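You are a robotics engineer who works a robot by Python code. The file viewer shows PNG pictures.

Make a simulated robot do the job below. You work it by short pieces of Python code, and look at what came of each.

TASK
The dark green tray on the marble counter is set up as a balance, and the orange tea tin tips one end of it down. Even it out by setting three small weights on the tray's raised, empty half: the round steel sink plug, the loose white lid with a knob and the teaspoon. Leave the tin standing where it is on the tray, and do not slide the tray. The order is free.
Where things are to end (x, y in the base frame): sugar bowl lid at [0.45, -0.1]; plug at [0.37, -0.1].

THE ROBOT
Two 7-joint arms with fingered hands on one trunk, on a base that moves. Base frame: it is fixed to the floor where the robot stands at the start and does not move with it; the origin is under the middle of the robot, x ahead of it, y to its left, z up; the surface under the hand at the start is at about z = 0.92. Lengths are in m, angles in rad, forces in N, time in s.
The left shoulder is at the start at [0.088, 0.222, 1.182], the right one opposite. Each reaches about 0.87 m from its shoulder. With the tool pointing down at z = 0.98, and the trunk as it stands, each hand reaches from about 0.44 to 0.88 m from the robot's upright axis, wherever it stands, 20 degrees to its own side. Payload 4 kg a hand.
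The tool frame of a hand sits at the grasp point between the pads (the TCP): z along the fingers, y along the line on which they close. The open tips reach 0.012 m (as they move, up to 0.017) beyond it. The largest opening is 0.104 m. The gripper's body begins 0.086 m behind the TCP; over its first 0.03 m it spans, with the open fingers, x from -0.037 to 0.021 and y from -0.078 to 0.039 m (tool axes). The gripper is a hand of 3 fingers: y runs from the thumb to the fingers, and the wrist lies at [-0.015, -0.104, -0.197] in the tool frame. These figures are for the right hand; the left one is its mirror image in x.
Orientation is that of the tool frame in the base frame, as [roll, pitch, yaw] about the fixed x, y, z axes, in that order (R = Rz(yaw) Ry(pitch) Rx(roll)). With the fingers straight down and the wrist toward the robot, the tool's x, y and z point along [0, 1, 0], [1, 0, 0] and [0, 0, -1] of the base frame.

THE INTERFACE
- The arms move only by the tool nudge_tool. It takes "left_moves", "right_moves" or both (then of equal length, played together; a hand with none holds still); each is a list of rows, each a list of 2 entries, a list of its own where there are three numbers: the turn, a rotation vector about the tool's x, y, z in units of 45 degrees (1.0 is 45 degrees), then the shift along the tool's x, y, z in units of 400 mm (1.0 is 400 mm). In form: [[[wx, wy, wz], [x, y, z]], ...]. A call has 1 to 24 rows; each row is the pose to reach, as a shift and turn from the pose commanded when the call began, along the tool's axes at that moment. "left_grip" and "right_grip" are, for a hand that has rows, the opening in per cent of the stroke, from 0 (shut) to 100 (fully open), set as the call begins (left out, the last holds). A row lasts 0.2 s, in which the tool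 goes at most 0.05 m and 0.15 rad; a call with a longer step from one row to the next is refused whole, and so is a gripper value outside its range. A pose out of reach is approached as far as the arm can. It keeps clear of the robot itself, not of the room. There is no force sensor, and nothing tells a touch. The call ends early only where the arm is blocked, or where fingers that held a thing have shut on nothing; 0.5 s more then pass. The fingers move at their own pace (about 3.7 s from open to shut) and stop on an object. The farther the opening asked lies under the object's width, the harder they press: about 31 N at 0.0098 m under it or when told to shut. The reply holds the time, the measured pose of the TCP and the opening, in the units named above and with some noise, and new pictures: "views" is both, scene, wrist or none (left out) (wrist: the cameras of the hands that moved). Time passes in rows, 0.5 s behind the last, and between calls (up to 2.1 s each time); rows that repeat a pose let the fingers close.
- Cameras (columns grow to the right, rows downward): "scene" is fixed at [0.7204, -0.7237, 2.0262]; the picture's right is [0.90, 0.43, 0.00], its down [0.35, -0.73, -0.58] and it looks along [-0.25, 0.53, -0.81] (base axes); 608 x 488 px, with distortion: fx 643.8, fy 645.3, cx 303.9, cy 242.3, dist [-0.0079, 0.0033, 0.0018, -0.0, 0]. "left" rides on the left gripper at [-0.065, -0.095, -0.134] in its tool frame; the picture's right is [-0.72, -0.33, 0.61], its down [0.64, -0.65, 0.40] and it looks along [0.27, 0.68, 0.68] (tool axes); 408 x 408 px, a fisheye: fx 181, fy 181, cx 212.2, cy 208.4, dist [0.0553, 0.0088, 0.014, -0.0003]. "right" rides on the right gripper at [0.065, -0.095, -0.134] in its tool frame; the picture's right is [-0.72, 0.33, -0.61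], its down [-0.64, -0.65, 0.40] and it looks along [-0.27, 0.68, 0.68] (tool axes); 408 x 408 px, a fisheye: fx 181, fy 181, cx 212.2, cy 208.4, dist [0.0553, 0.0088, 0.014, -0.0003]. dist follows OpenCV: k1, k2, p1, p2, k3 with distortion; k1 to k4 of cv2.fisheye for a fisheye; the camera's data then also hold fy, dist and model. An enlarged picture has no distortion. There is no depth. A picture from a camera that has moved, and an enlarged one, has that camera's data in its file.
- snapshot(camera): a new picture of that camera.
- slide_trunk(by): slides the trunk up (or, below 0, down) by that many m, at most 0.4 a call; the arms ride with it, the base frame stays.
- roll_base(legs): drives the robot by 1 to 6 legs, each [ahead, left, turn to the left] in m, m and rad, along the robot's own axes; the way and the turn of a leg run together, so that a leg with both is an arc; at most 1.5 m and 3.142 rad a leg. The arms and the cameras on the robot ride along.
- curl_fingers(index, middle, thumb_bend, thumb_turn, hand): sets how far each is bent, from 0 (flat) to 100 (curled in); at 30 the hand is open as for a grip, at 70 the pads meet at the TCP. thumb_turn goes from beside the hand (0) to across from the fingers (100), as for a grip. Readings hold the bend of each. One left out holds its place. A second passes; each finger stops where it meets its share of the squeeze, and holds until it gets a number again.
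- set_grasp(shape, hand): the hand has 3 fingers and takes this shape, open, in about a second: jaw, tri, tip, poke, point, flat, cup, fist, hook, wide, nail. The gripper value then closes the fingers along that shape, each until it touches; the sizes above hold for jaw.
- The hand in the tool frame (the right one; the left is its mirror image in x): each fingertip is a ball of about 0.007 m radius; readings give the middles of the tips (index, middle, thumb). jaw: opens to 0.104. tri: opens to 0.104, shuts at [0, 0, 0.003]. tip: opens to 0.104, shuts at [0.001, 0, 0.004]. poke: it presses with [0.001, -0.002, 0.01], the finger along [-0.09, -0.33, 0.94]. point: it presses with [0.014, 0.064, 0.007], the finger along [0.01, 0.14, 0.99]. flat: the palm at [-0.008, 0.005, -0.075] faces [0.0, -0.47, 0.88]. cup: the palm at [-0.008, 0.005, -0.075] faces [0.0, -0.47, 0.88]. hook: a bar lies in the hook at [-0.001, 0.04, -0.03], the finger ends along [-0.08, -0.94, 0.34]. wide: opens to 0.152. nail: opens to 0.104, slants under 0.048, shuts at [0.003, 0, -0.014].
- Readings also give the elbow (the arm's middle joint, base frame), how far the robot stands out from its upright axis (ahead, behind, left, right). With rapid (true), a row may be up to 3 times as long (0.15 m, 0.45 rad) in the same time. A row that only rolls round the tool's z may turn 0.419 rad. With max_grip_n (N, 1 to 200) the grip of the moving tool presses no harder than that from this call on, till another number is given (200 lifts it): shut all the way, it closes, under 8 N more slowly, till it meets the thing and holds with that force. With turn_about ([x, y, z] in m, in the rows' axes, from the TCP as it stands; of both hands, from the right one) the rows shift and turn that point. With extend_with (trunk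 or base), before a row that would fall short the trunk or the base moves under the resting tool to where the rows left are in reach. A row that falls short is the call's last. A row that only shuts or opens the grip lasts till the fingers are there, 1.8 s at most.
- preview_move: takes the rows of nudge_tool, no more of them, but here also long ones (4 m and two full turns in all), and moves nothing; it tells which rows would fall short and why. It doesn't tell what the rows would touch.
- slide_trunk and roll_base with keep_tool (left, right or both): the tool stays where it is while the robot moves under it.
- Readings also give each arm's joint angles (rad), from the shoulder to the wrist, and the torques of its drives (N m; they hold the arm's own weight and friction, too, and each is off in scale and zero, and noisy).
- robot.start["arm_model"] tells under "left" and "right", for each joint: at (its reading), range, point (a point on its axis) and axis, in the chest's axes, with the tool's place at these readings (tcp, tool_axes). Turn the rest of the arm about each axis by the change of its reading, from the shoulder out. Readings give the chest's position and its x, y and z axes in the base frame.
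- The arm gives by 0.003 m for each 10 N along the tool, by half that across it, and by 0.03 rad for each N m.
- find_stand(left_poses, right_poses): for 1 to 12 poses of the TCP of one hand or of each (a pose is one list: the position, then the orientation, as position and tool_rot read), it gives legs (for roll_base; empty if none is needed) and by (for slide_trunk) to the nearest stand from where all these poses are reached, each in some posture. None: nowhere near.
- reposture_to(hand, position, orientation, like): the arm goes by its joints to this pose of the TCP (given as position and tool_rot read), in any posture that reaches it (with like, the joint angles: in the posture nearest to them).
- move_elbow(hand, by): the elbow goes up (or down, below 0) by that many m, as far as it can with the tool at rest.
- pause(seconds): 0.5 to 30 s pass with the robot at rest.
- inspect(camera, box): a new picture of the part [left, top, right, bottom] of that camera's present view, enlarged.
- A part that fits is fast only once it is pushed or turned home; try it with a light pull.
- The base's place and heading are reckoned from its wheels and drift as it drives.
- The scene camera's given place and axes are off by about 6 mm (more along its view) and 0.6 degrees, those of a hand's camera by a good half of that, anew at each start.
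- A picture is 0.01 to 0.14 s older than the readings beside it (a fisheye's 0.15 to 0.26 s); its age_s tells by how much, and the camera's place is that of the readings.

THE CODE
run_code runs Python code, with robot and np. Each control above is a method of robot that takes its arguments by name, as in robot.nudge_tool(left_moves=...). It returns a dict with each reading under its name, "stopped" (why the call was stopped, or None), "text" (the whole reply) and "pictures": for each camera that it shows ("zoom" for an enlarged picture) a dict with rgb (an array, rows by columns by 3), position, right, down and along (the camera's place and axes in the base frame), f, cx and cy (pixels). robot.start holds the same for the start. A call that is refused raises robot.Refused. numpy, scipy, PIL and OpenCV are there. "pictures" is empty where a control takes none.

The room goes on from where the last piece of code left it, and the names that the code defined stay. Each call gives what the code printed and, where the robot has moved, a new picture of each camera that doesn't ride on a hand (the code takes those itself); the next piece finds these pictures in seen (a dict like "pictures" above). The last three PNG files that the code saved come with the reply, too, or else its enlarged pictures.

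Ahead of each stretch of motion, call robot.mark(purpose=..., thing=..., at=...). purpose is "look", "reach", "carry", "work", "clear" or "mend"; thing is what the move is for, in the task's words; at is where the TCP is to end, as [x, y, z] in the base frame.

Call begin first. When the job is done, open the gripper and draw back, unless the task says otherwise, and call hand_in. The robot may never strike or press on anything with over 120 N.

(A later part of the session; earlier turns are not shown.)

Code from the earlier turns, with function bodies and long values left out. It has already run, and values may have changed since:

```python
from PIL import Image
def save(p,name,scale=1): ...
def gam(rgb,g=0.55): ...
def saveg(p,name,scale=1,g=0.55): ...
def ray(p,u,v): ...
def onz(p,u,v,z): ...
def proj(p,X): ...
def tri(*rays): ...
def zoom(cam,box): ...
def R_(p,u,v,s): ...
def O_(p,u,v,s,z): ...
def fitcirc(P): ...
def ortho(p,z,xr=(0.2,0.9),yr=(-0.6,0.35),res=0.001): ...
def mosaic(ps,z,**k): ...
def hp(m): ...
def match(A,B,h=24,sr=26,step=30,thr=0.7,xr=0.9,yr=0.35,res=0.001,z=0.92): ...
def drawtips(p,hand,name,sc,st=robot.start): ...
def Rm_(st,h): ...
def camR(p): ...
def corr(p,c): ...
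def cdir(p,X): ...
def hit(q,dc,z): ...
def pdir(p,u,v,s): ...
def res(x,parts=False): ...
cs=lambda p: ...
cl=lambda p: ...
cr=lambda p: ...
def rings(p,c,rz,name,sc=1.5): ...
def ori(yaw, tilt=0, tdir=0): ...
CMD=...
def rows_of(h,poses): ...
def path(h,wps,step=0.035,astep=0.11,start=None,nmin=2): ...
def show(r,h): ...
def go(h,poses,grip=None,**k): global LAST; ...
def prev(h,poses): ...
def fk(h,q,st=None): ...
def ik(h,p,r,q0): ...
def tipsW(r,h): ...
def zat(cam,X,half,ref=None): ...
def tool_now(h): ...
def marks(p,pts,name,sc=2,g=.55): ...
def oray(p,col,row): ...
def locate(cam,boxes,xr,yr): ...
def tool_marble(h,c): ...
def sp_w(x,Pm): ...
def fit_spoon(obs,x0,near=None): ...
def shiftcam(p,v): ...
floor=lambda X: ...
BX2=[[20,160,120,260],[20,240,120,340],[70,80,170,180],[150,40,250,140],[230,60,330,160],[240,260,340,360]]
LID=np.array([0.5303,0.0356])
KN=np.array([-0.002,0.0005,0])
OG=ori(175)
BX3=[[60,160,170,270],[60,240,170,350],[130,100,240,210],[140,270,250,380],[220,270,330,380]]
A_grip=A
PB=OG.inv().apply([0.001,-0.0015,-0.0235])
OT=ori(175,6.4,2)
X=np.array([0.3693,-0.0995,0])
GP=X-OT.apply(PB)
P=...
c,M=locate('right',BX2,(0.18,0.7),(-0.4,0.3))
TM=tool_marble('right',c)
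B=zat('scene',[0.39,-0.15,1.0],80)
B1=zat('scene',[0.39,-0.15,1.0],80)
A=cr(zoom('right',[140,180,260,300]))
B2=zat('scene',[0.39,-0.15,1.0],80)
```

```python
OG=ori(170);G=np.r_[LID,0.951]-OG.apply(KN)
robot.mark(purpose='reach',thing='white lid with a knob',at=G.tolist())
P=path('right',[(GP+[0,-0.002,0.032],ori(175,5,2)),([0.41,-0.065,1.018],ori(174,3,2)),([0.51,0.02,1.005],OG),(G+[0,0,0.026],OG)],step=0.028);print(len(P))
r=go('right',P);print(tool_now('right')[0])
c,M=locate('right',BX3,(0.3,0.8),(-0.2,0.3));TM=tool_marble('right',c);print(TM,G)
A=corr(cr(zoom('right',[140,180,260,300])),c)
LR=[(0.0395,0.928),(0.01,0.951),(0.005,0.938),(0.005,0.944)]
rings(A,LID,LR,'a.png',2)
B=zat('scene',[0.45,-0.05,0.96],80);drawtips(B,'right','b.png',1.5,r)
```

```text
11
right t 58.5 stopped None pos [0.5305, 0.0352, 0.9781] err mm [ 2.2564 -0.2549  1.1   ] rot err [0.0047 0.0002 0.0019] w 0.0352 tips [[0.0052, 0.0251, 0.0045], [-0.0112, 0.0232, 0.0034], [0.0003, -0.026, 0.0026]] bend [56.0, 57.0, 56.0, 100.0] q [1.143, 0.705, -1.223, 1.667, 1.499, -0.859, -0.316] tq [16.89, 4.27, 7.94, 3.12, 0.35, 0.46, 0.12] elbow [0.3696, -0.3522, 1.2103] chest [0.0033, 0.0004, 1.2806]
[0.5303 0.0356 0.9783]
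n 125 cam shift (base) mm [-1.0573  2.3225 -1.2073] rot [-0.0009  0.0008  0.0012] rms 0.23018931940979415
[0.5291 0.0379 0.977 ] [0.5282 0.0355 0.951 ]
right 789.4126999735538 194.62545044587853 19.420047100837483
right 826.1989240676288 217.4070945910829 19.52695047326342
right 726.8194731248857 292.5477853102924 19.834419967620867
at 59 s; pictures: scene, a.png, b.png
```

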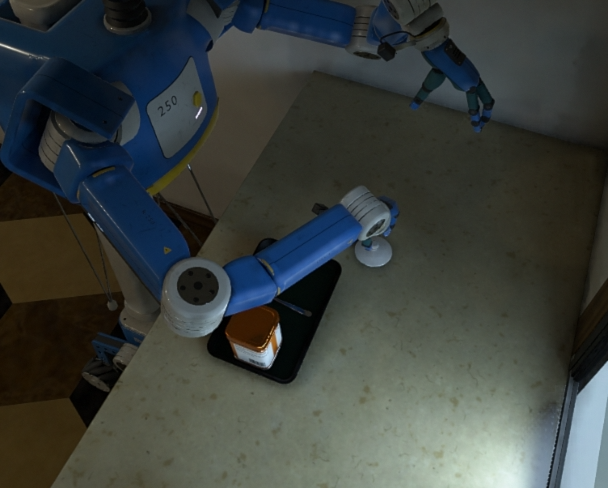

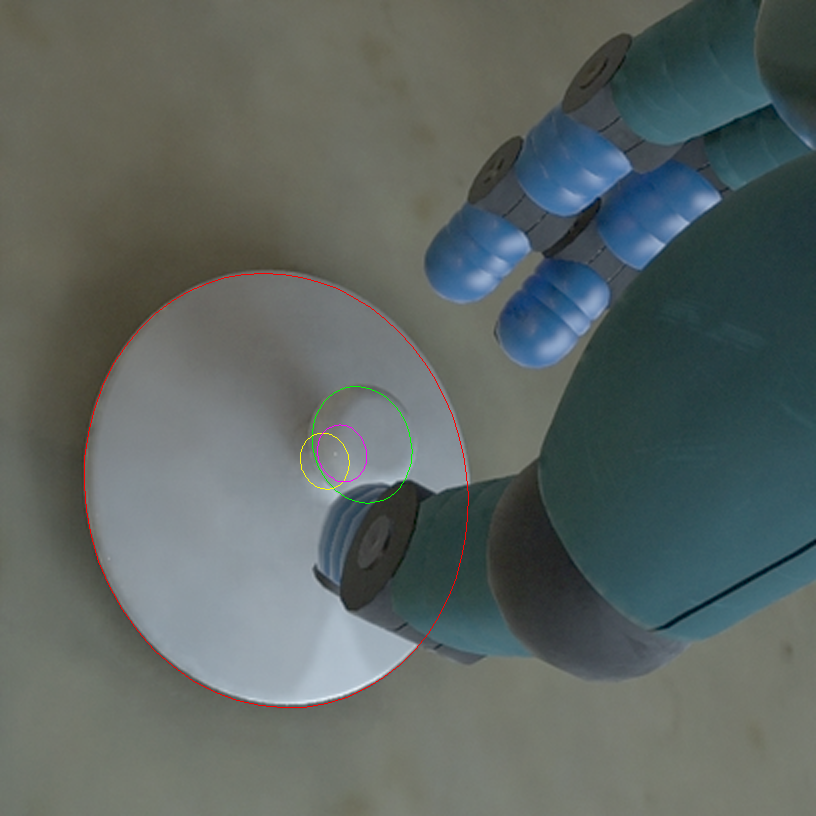

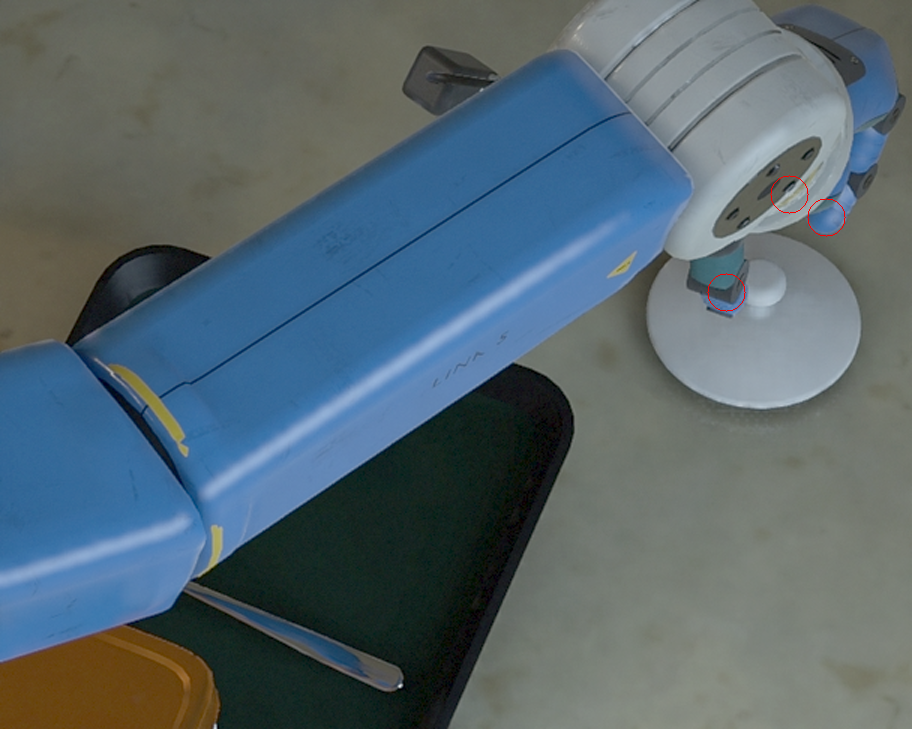

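```python
CMD['right'][0]=np.array([0.5288,0.0365,0.9773])
G=G+[0.0003,0.0005,0.0003]
P=path('right',[(G,OG)],step=0.010)
r=go('right',P)
r=go('right',[(G,OG)],grip=0,max_grip_n=8)
c,M=locate('right',BX3,(0.3,0.8),(-0.2,0.3));TM=tool_marble('right',c);print(TM,G);TG=TM
A=corr(cr(zoom('right',[140,180,260,300])),c);A_grip=A
rings(A,LID,LR,'a.png',2)
B=zat('scene',[0.53,0.035,0.95],32);saveg(B,'b.png',1.5,.8)
```

```text
right t 59.6 stopped None pos [0.531, 0.0352, 0.9507] err mm [ 2.4564 -0.7549 -0.6   ] rot err [0.0047 0.0002 0.0019] w 0.0352 tips [[0.0052, 0.0251, 0.0045], [-0.0112, 0.0232, 0.0034], [0.0003, -0.026, 0.0026]] bend [56.0, 57.0, 56.0, 100.0] q [1.117, 0.688, -1.262, 1.634, 1.485, -0.813, -0.342] tq [16.91, 3.71, 7.76, 2.41, 0.19, 0.43, 0.12] elbow [0.3685, -0.3499, 1.2001] chest [0.0032, 0.0004, 1.2809]
right t 61.4 stopped None pos [0.5308, 0.0352, 0.9505] err mm [ 2.2564 -0.7549 -0.8   ] rot err [0.0047 0.0002 0.0019] w 0.0127 tips [[0.0061, 0.0117, 0.004], [-0.0111, 0.0109, 0.0039], [0.0003, -0.0163, 0.0034]] bend [67.0, 67.0, 64.0, 100.0] q [1.117, 0.688, -1.26, 1.634, 1.484, -0.813, -0.344] tq [17.12, 4.59, 7.67, 2.97, 0.31, 0.59, 0.15] elbow [0.3685, -0.3499, 1.2001] chest [0.0032, 0.0003, 1.281]
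n 107 cam shift (base) mm [-1.6142  0.3057  0.1393] rot [-0.0012  0.0004  0.0025] rms 0.21437168541751928
[0.5285 0.0356 0.9501] [0.5285 0.036  0.9513]
at 61 s; pictures: scene, a.png, b.png
```

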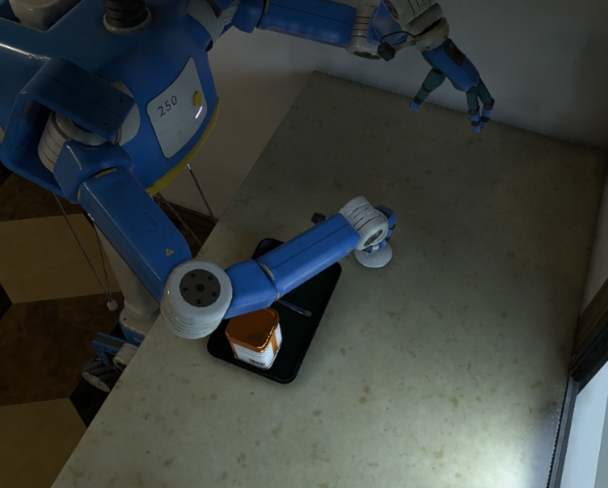

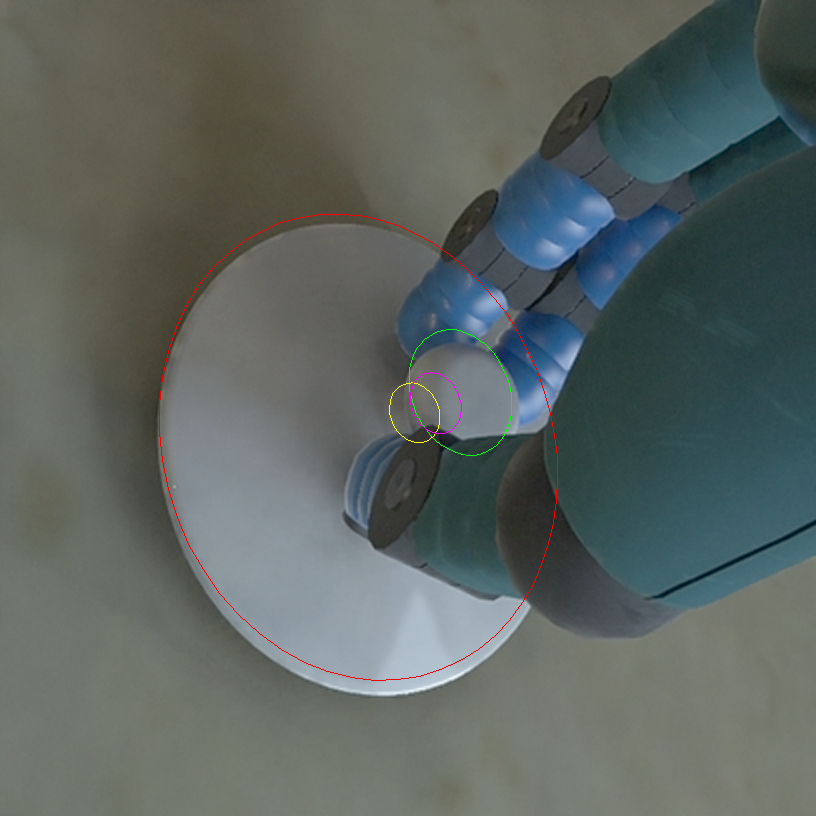

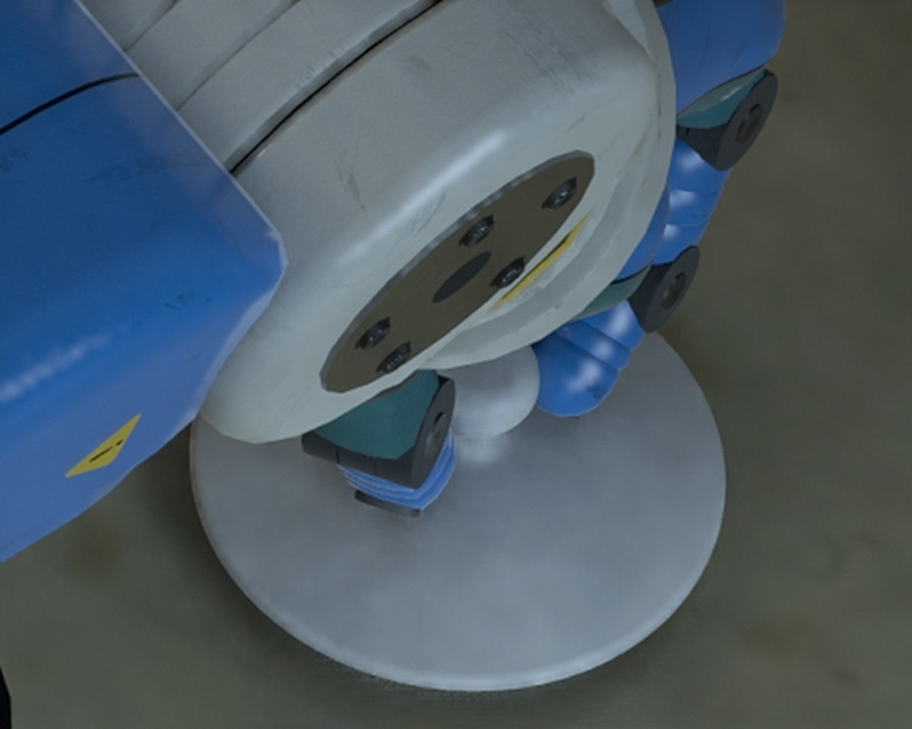

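```python
CMD['right'][0]=np.array([0.5285,0.0357,0.9504])
robot.mark(purpose='carry',thing='white lid with a knob',at=[0.448,-0.101,0.978])
P=path('right',[([0.526,0.031,0.982],OG)],step=0.009)
r=go('right',P)
A=cr(zoom('right',[140,180,260,300]))
Image.fromarray(gam(np.hstack([A_grip['rgb'],A['rgb']]))).resize((1632,816),Image.LANCZOS).save('a.png')
B=zat('scene',[0.526,0.031,0.97],32);saveg(B,'b.png',1.5,.8)
```

```text
right t 62.9 stopped None pos [0.5283, 0.0286, 0.982] err mm [ 2.3 -2.4  0. ] rot err [-0.0006  0.0001 -0.0031] w 0.0136 tips [[0.0061, 0.0117, 0.004], [-0.0111, 0.0109, 0.0039], [0.0003, -0.0163, 0.0034]] bend [67.0, 67.0, 63.0, 100.0] q [1.15, 0.731, -1.229, 1.691, 1.503, -0.857, -0.305] tq [17.8, 3.77, 7.38, 2.48, 0.38, 0.57, 0.14] elbow [0.3691, -0.357, 1.2187] chest [0.0032, 0.0003, 1.281]
at 63 s; pictures: scene, a.png, b.png
```

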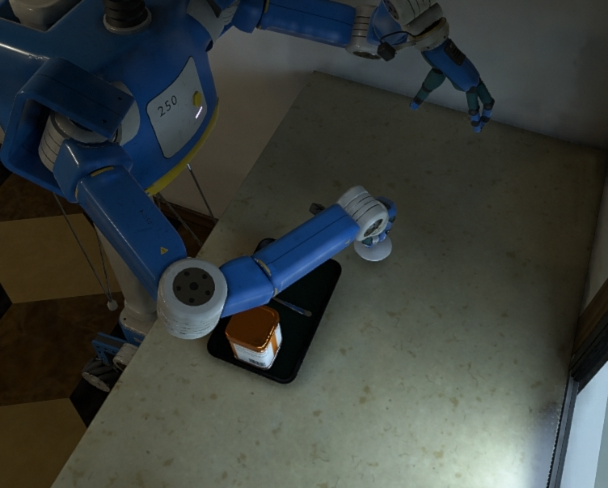

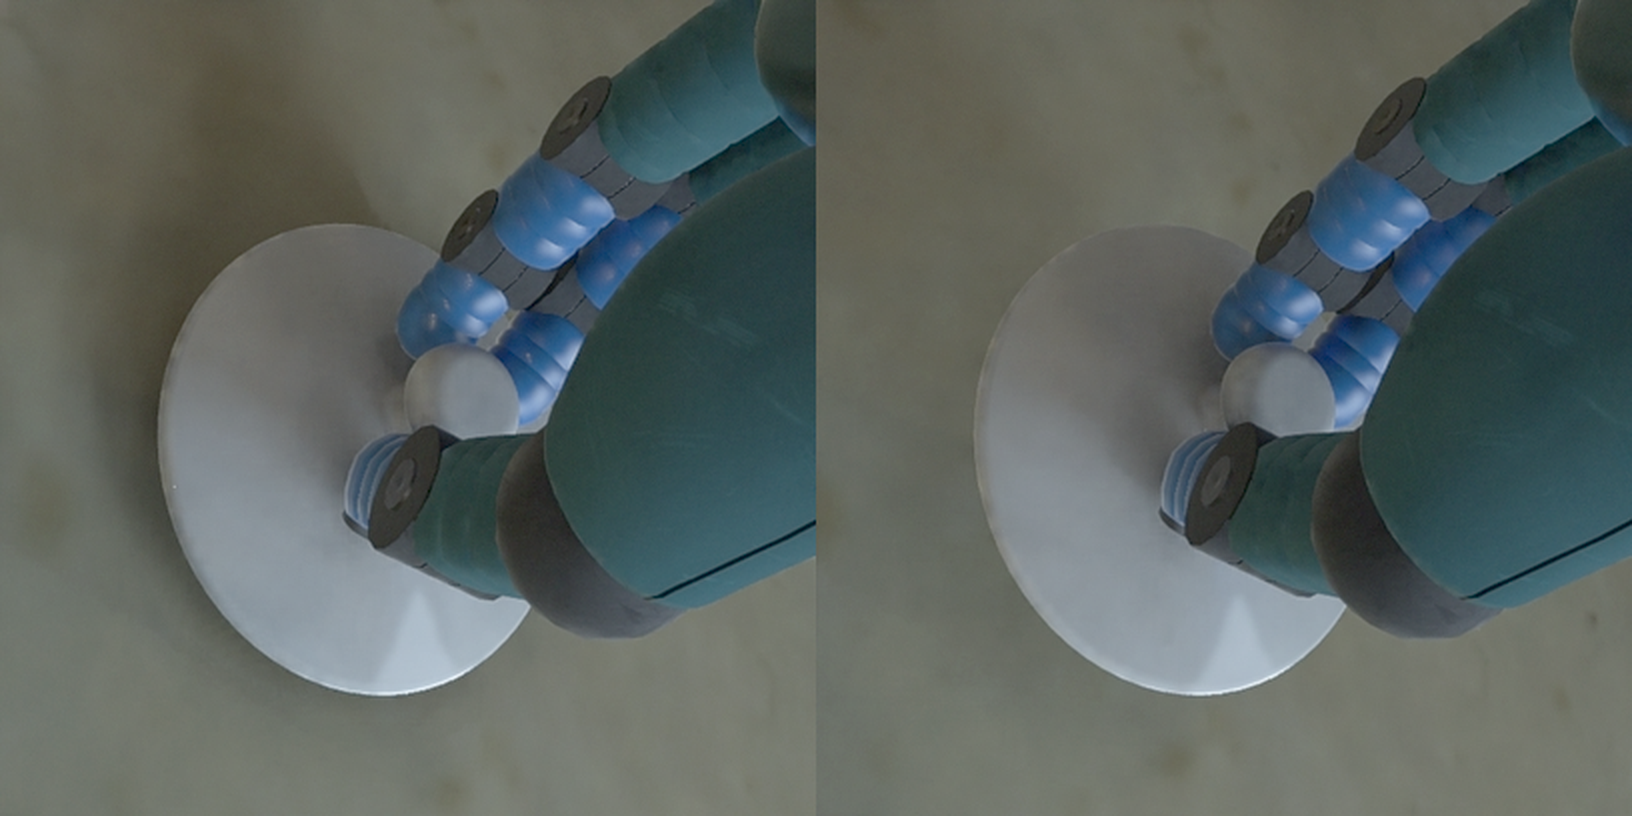

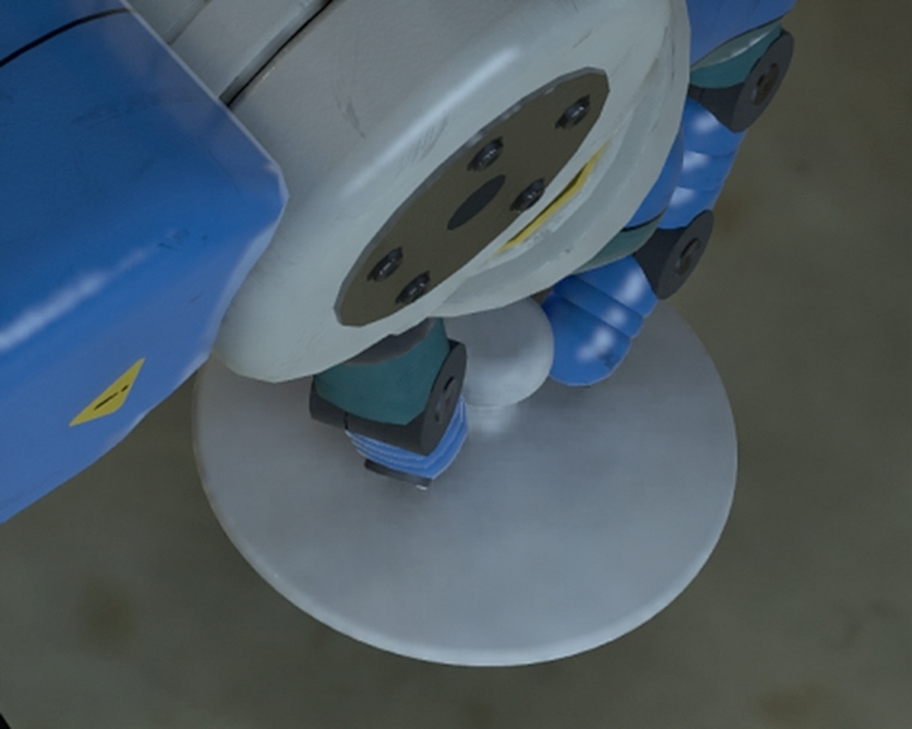

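```python
PB=OG.inv().apply([0.0025,-0.0025,-0.030])
OT=ori(178,6.4,2);XL=np.array([0.4497,-0.1,0]);XL[2]=floor(XL)-0.0005;GP=XL-OT.apply(PB);print(GP)
P=path('right',[([0.512,0.008,1.016],ori(172,1.5,2)),([0.458,-0.085,1.018],ori(177,5.5,2)),(GP+[0,0.001,0.024],OT),(GP+[0,0,0.011],OT)],step=0.022);print(len(P))
r=go('right',P)
c,M=locate('right',BX2,(0.18,0.7),(-0.4,0.3));TM=tool_marble('right',c);print(TM,tool_now('right')[0])
A=cr(zoom('right',[110,170,270,330]));saveg(A,'a.png',2)
B=zat('scene',[0.41,-0.15,1.0],80);saveg(B,'b.png',1.5,.45)
Lz=zat('left',[0.44,-0.1,0.95],35);saveg(Lz,'c.png',2,.45)
```

```text
[ 0.447  -0.1012  0.9773]
10
right t 65.7 stopped None pos [0.4489, -0.104, 0.9884] err mm [ 1.9064 -2.7718  0.1441] rot err [-0.0017  0.0043 -0.0011] w 0.0114 tips [[0.0061, 0.0117, 0.004], [-0.0111, 0.0109, 0.0039], [-0.0003, -0.0168, 0.0027]] bend [67.0, 67.0, 64.0, 100.0] q [0.867, 1.178, -1.072, 2.03, 1.806, -0.815, -0.745] tq [13.94, 6.86, 7.4, 2.6, 0.49, 0.44, 0.18] elbow [0.2652, -0.4802, 1.2274] chest [0.0037, -0.0002, 1.28]
n 189 cam shift (base) mm [-2.5428  0.6413 -0.6288] rot [-0.0006  0.0012 -0.001 ] rms 0.174465572129745
[ 0.4469 -0.102   0.9894] [ 0.4495 -0.1025  0.9902]
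at 66 s; pictures: scene, a.png, b.png, c.png
```

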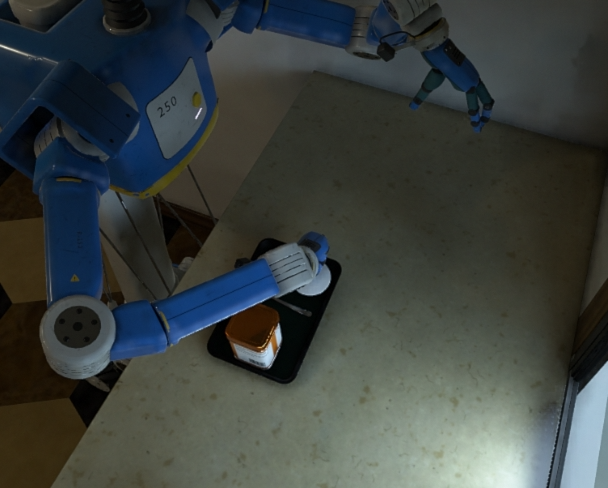

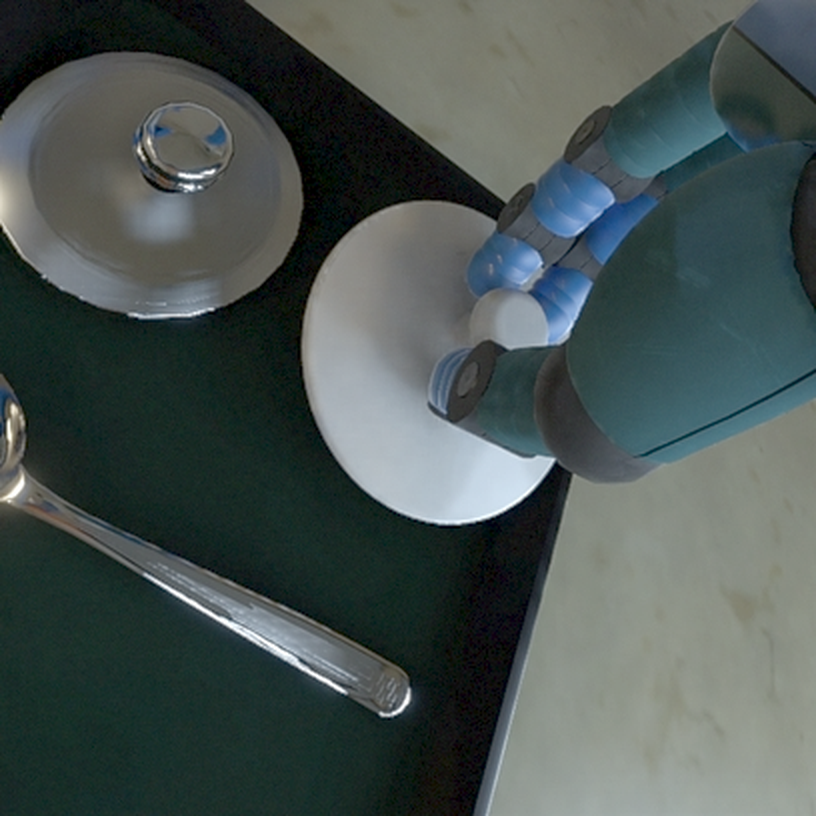

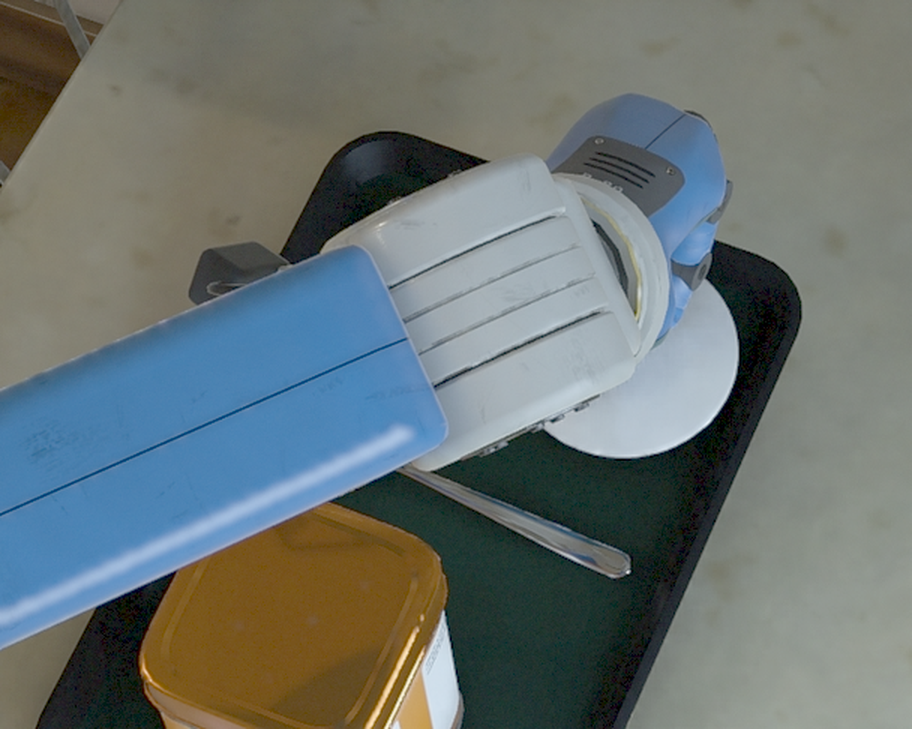

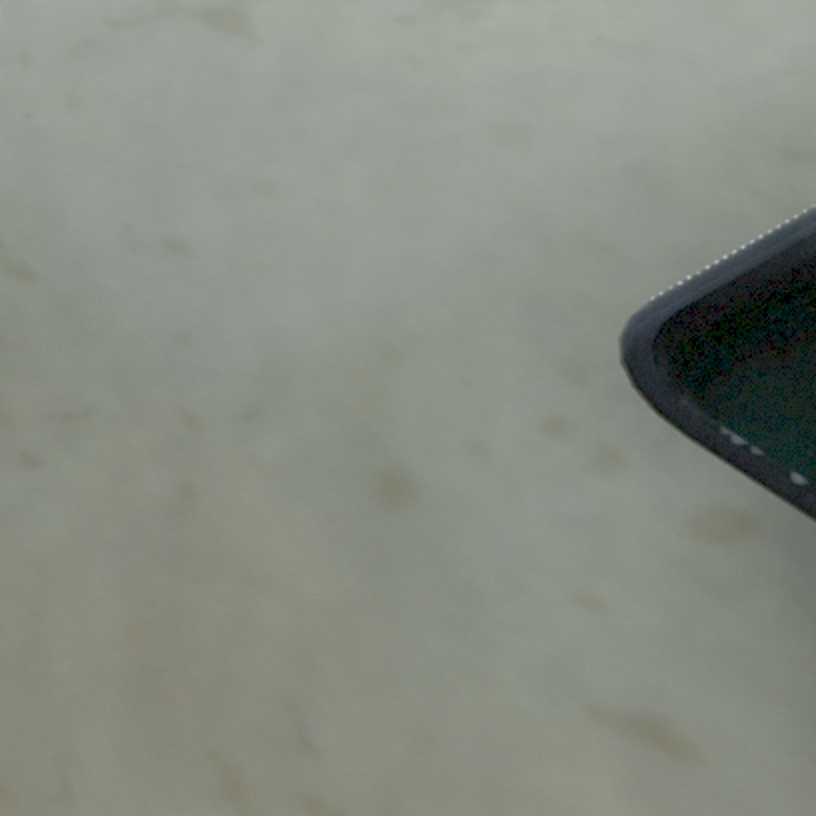

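```python
def onplane(p,uv,sc,h,sl=0.113,z0=0.9388):
    o,e=R_(p,*uv,sc);n=np.array([0.035*sl,-sl,1]);return o+e*((np.array([0.413,-0.18,z0+h])-o)@n)/(e@n)
Ac=corr(A,c)
pc=fitcirc([onplane(Ac,uv,2,0.0035) for uv in [(125,52),(240,88),(303,195),(260,287),(160,316),(50,285),(20,92)]]);print('plug',pc)
lc=fitcirc([onplane(Ac,uv,2,0.0195) for uv in [(430,200),(340,240),(302,345),(345,465),(445,524),(520,501)]]);print('lid',lc)
print('lid scene',fitcirc([onplane(B,uv,1.5,0.0195) for uv in [(708,281),(739,355),(710,425),(630,458),(560,441)]]))
CMD['right'][0]=np.array([0.4469,-0.1022,0.9892])
if np.linalg.norm(pc[0]-lc[0])>0.076 and abs(lc[0][0]-0.45)<0.003:
    r=go('right',[(GP+[0,0,0.007],OT),(GP+[0,0,0.003],OT),(GP+[0,0,-0.0003],OT)])
    B1=zat('scene',[0.41,-0.15,1.0],80);saveg(B1,'b.png',1.5,.45)
    A=cr(zoom('right',[110,170,270,330]));saveg(A,'a.png',2)
```

```text
plug (array([ 0.3699, -0.0986]), np.float64(0.033569301200820134), np.float64(0.0002870283574008823))
lid (array([ 0.449 , -0.1004]), np.float64(0.03977367714419666), np.float64(0.00018733910655330352))
lid scene (array([ 0.4495, -0.1019]), np.float64(0.03953079464469245), np.float64(0.0002832897807222165))
right t 66.7 stopped None pos [0.4483, -0.1017, 0.9774] err mm [ 1.3064 -0.4718  0.4441] rot err [-0.0017  0.0043 -0.0011] w 0.0113 tips [[0.0061, 0.0117, 0.004], [-0.0111, 0.0109, 0.0039], [-0.0003, -0.0168, 0.0027]] bend [67.0, 67.0, 64.0, 100.0] q [0.852, 1.159, -1.086, 2.014, 1.785, -0.801, -0.754] tq [13.86, 5.78, 6.99, 2.74, 0.44, 0.43, 0.21] elbow [0.2667, -0.4797, 1.2201] chest [0.0037, -0.0002, 1.28]
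at 67 s; pictures: scene, b.png, a.png
```

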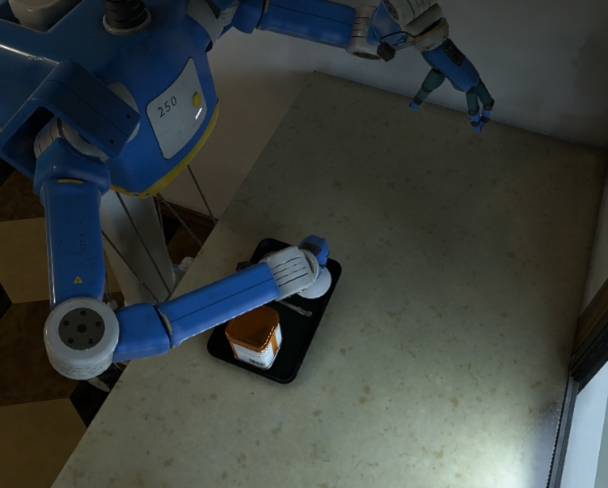

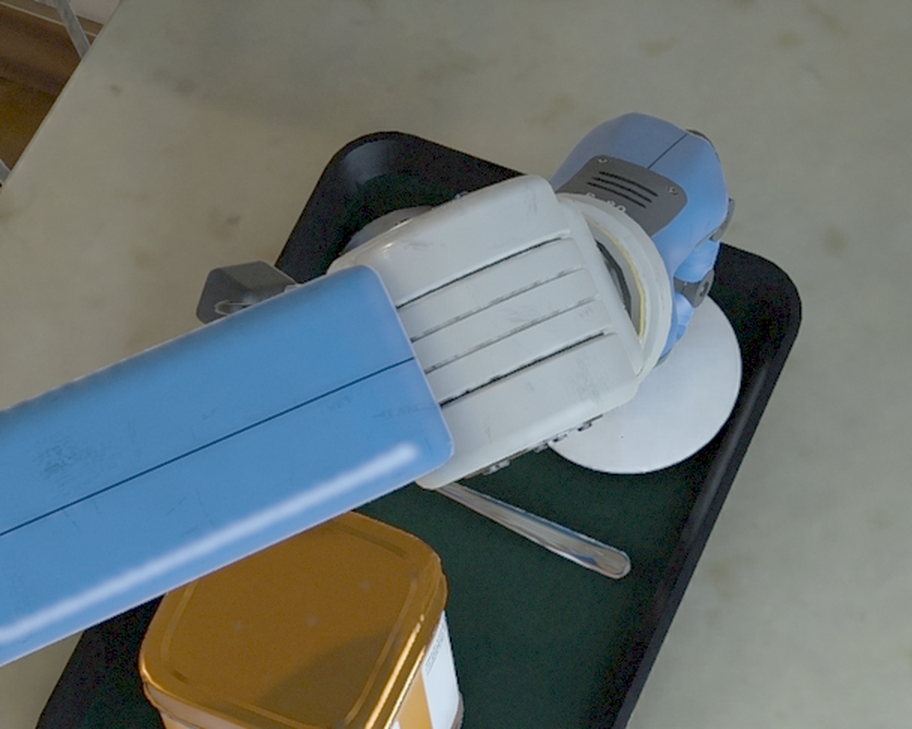

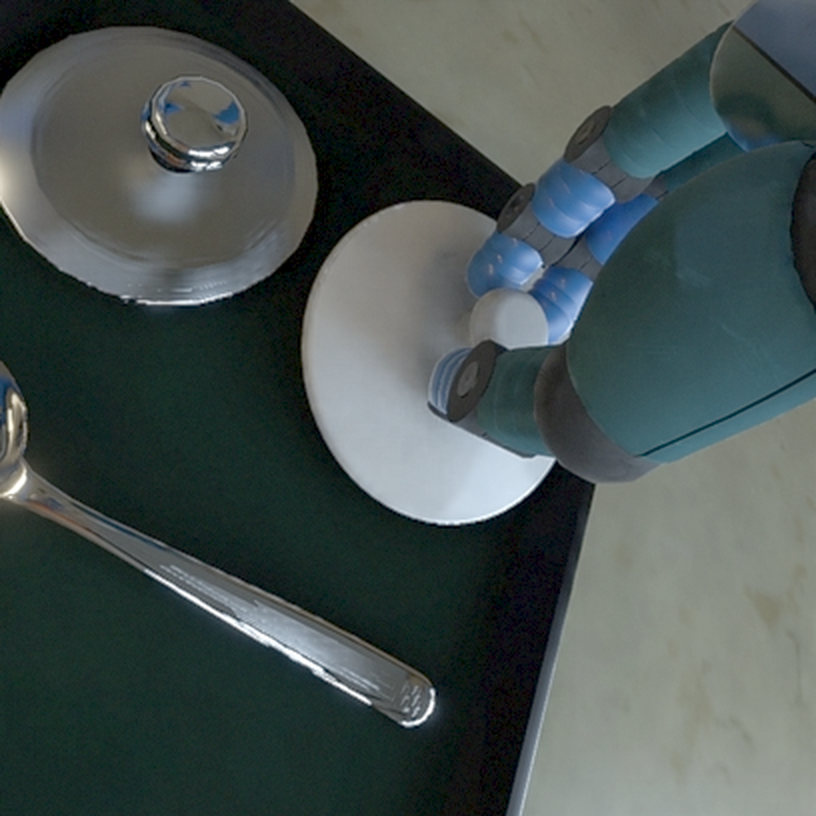

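```python
GF=GP+[0.0003,0.0003,-0.0020]
r=go('right',[(GF,OT)])
B2=zat('scene',[0.41,-0.15,1.0],80)
Image.fromarray(np.dstack([gam(B1['rgb'])[...,0],gam(B2['rgb'])[...,0],gam(B2['rgb'])[...,0]])).resize((1216,972),Image.LANCZOS).save('b.png')
A2=cr(zoom('right',[110,170,270,330]))
Image.fromarray(np.dstack([gam(A['rgb'])[...,0],gam(A2['rgb'])[...,0],gam(A2['rgb'])[...,0]])).resize((816,816),Image.LANCZOS).save('a.png')
```

```text
right t 67.5 stopped None pos [0.4498, -0.1011, 0.9751] err mm [ 2.5064 -0.1718 -0.1559] rot err [-0.0017  0.0043 -0.0011] w 0.0113 tips [[0.0061, 0.0117, 0.004], [-0.0111, 0.0109, 0.0039], [-0.0003, -0.0168, 0.0027]] bend [67.0, 67.0, 64.0, 100.0] q [0.853, 1.154, -1.086, 2.011, 1.784, -0.801, -0.754] tq [12.97, 6.06, 7.05, 2.95, 0.46, 0.44, 0.22] elbow [0.2649, -0.4815, 1.2193] chest [0.0037, -0.0001, 1.28]
at 67 s; pictures: scene, b.png, a.png
```

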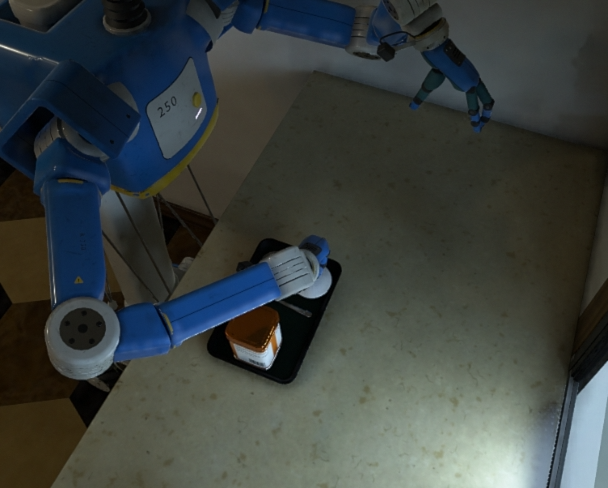

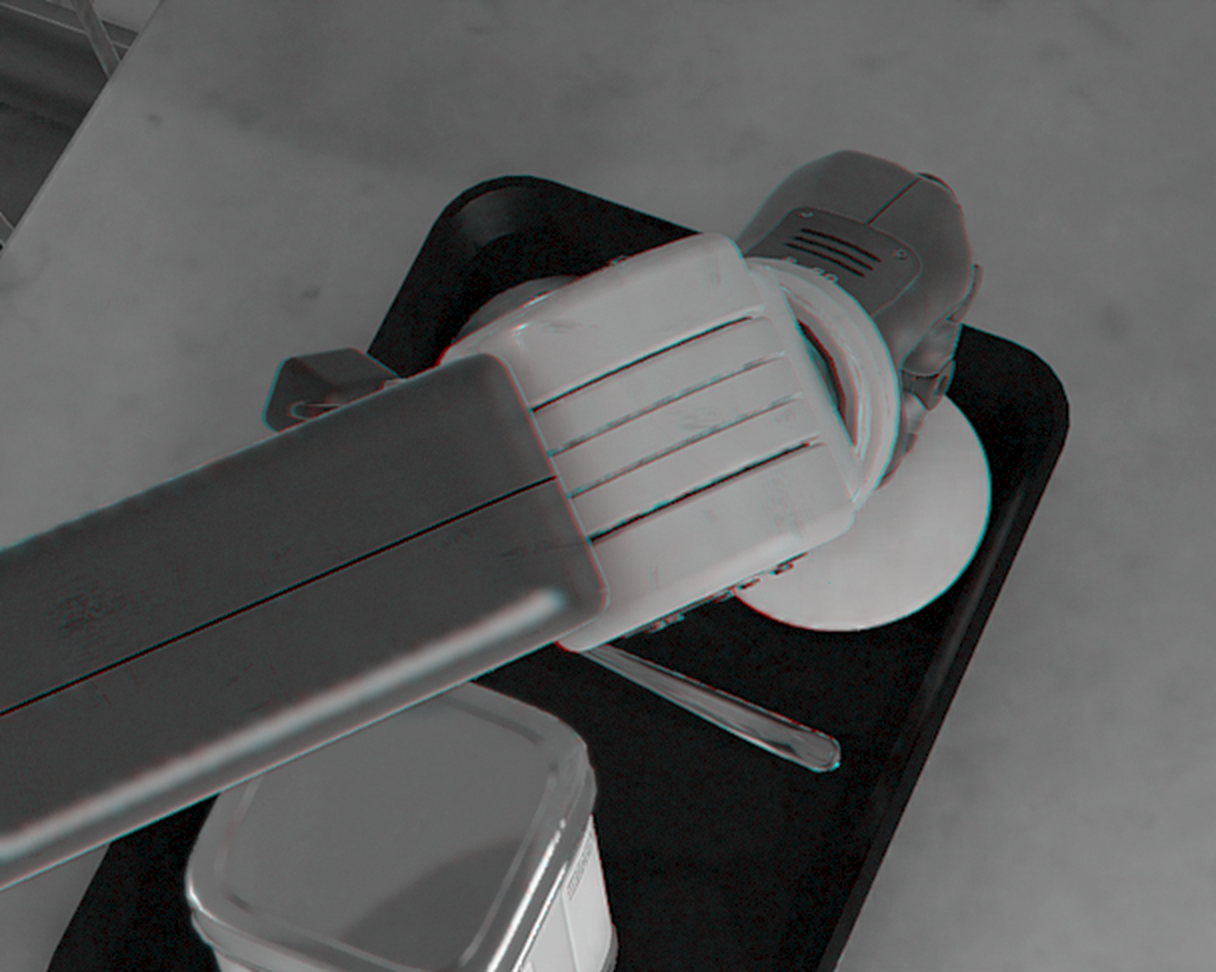

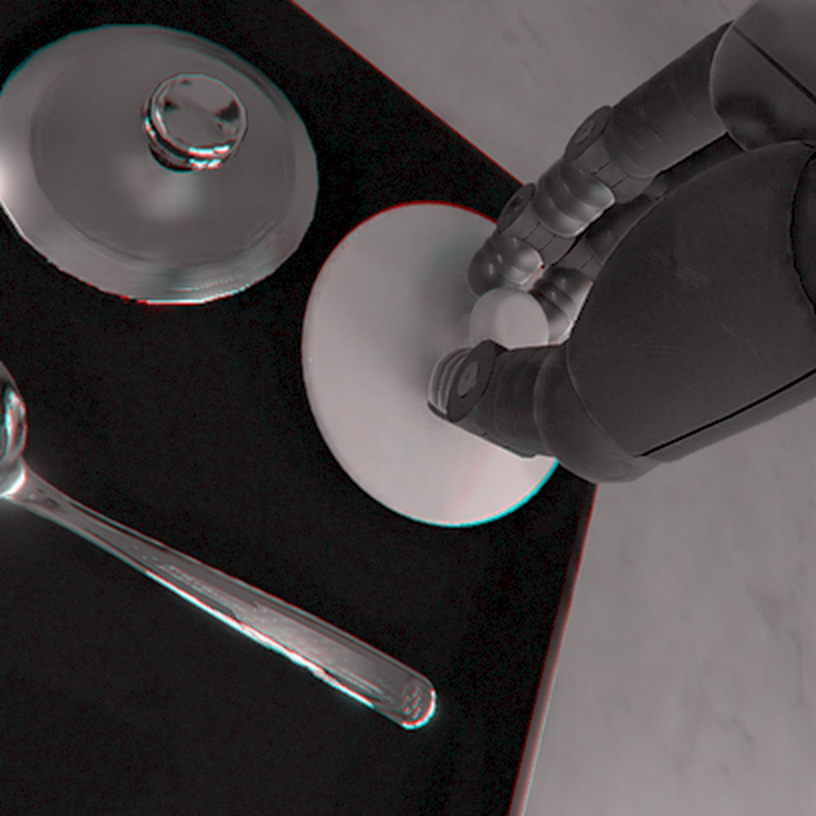

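```python
robot.mark(purpose='clear',thing='white lid with a knob',at=[0.52,-0.30,1.17])
r=go('right',[(GF,OT)],grip=40)
B3=zat('scene',[0.41,-0.15,1.0],80)
Image.fromarray(np.dstack([gam(B1['rgb'])[...,0],gam(B3['rgb'])[...,0],gam(B3['rgb'])[...,0]])).resize((1216,972),Image.LANCZOS).save('b.png')
A3=cr(zoom('right',[110,170,270,330]));saveg(A3,'a.png',2)
```

```text
right t 69.0 stopped None pos [0.4497, -0.1012, 0.975] err mm [ 2.4064 -0.2718 -0.2559] rot err [-0.0017  0.0043 -0.0011] w 0.0417 tips [[0.0056, 0.0284, 0.004], [-0.0114, 0.0287, 0.004], [0.0, -0.0279, 0.0034]] bend [54.0, 54.0, 54.0, 100.0] q [0.852, 1.155, -1.086, 2.011, 1.784, -0.801, -0.754] tq [13.05, 6.24, 6.98, 2.84, 0.48, 0.45, 0.19] elbow [0.2663, -0.4763, 1.2207] chest [0.0037, -0.0001, 1.28]
at 69 s; pictures: scene, b.png, a.png
```

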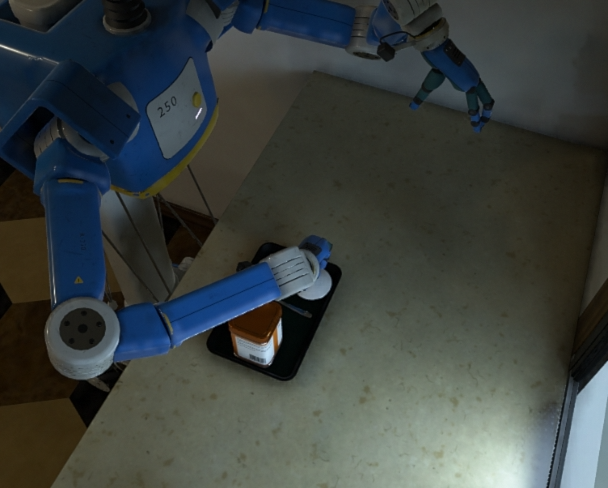

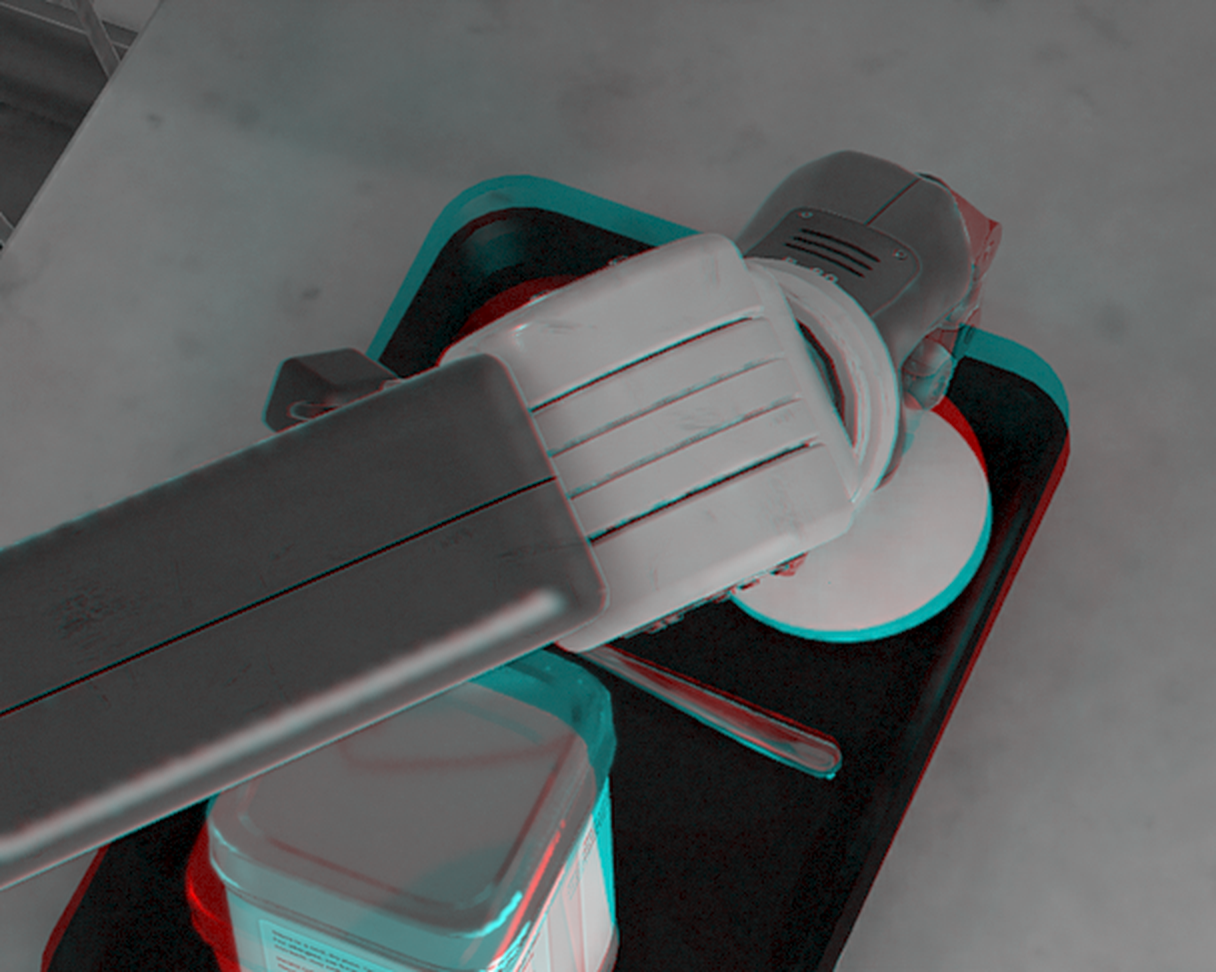

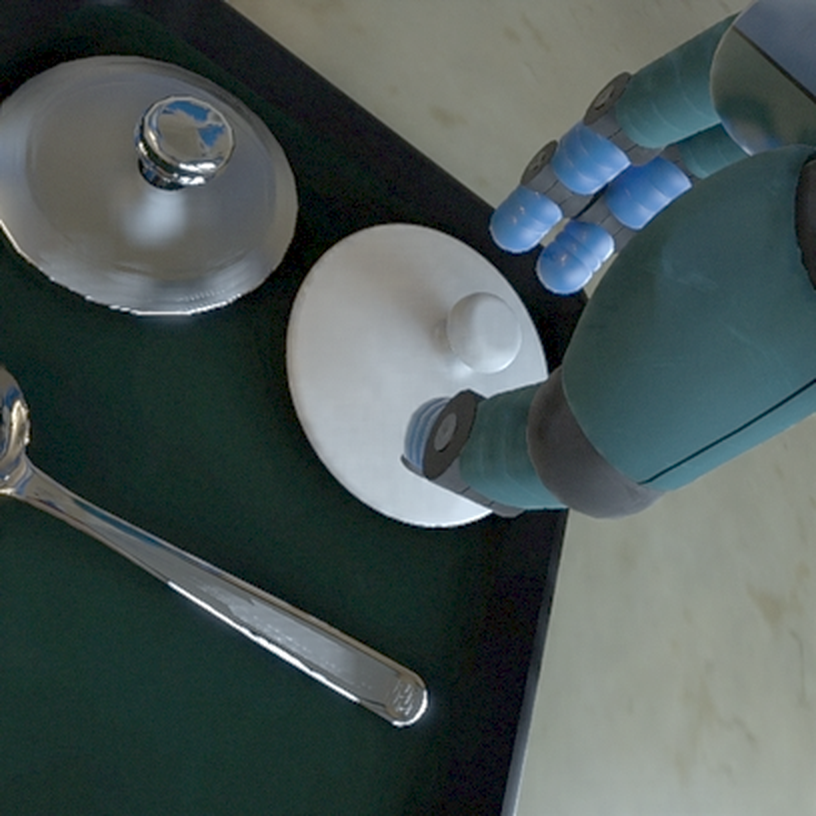

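```python
robot.mark(purpose='clear',thing='white lid with a knob',at=[0.465,-0.11,1.14])
P=path('right',[(GF+[0,0,0.05],ori(178,4,2)),([0.465,-0.11,1.14],ori(178))],step=0.02)
r=go('right',P,grip=100)
Zt4=cs(zoom('scene',[180,230,380,390]));saveg(Zt4,'a.png',1.5,.45)
c,M=locate('right',[[60,160,170,270],[60,240,170,350],[130,100,240,210],[220,270,330,380],[200,80,310,190]],(0.18,0.8),(-0.4,0.3))
RT=[corr(cr(zoom('right',b)),c) for b in ([100,190,200,290],[150,200,250,300],[90,260,190,360],[150,270,250,370],[100,305,200,405])]
k=dict(xr=(0.30,0.52),yr=(-0.33,-0.02),res=0.0004)
Image.fromarray(gam(np.vstack([ortho(Zt4,0.95,**k)[0],mosaic(RT,0.95,**k)[0]]),.38)).save('b.png');print(RT[0]['position'])
```

```text
right t 71.4 stopped None pos [0.4691, -0.1107, 1.1398] err mm [ 4.1 -0.7 -0.2] rot err [-0.0006  0.001  -0.0047] w 0.0989 tips [[0.0065, 0.0585, 0.0022], [-0.0112, 0.0582, 0.0044], [0.0, -0.0594, 0.0026]] bend [30.0, 30.0, 34.0, 97.0] q [1.168, 1.236, -0.944, 2.026, 1.962, -1.117, -0.553] tq [14.82, 5.06, 7.31, 0.25, 0.52, 0.37, 0.07] elbow [0.2926, -0.4741, 1.3025] chest [0.0033, 0.0002, 1.2814]
n 280 cam shift (base) mm [-2.3431  0.0767 -1.1429] rot [-0.0008 -0.0028  0.0008] rms 0.20155755037934434
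[ 0.4004 -0.2006  1.2738]
at 71 s; pictures: scene, a.png, b.png
```

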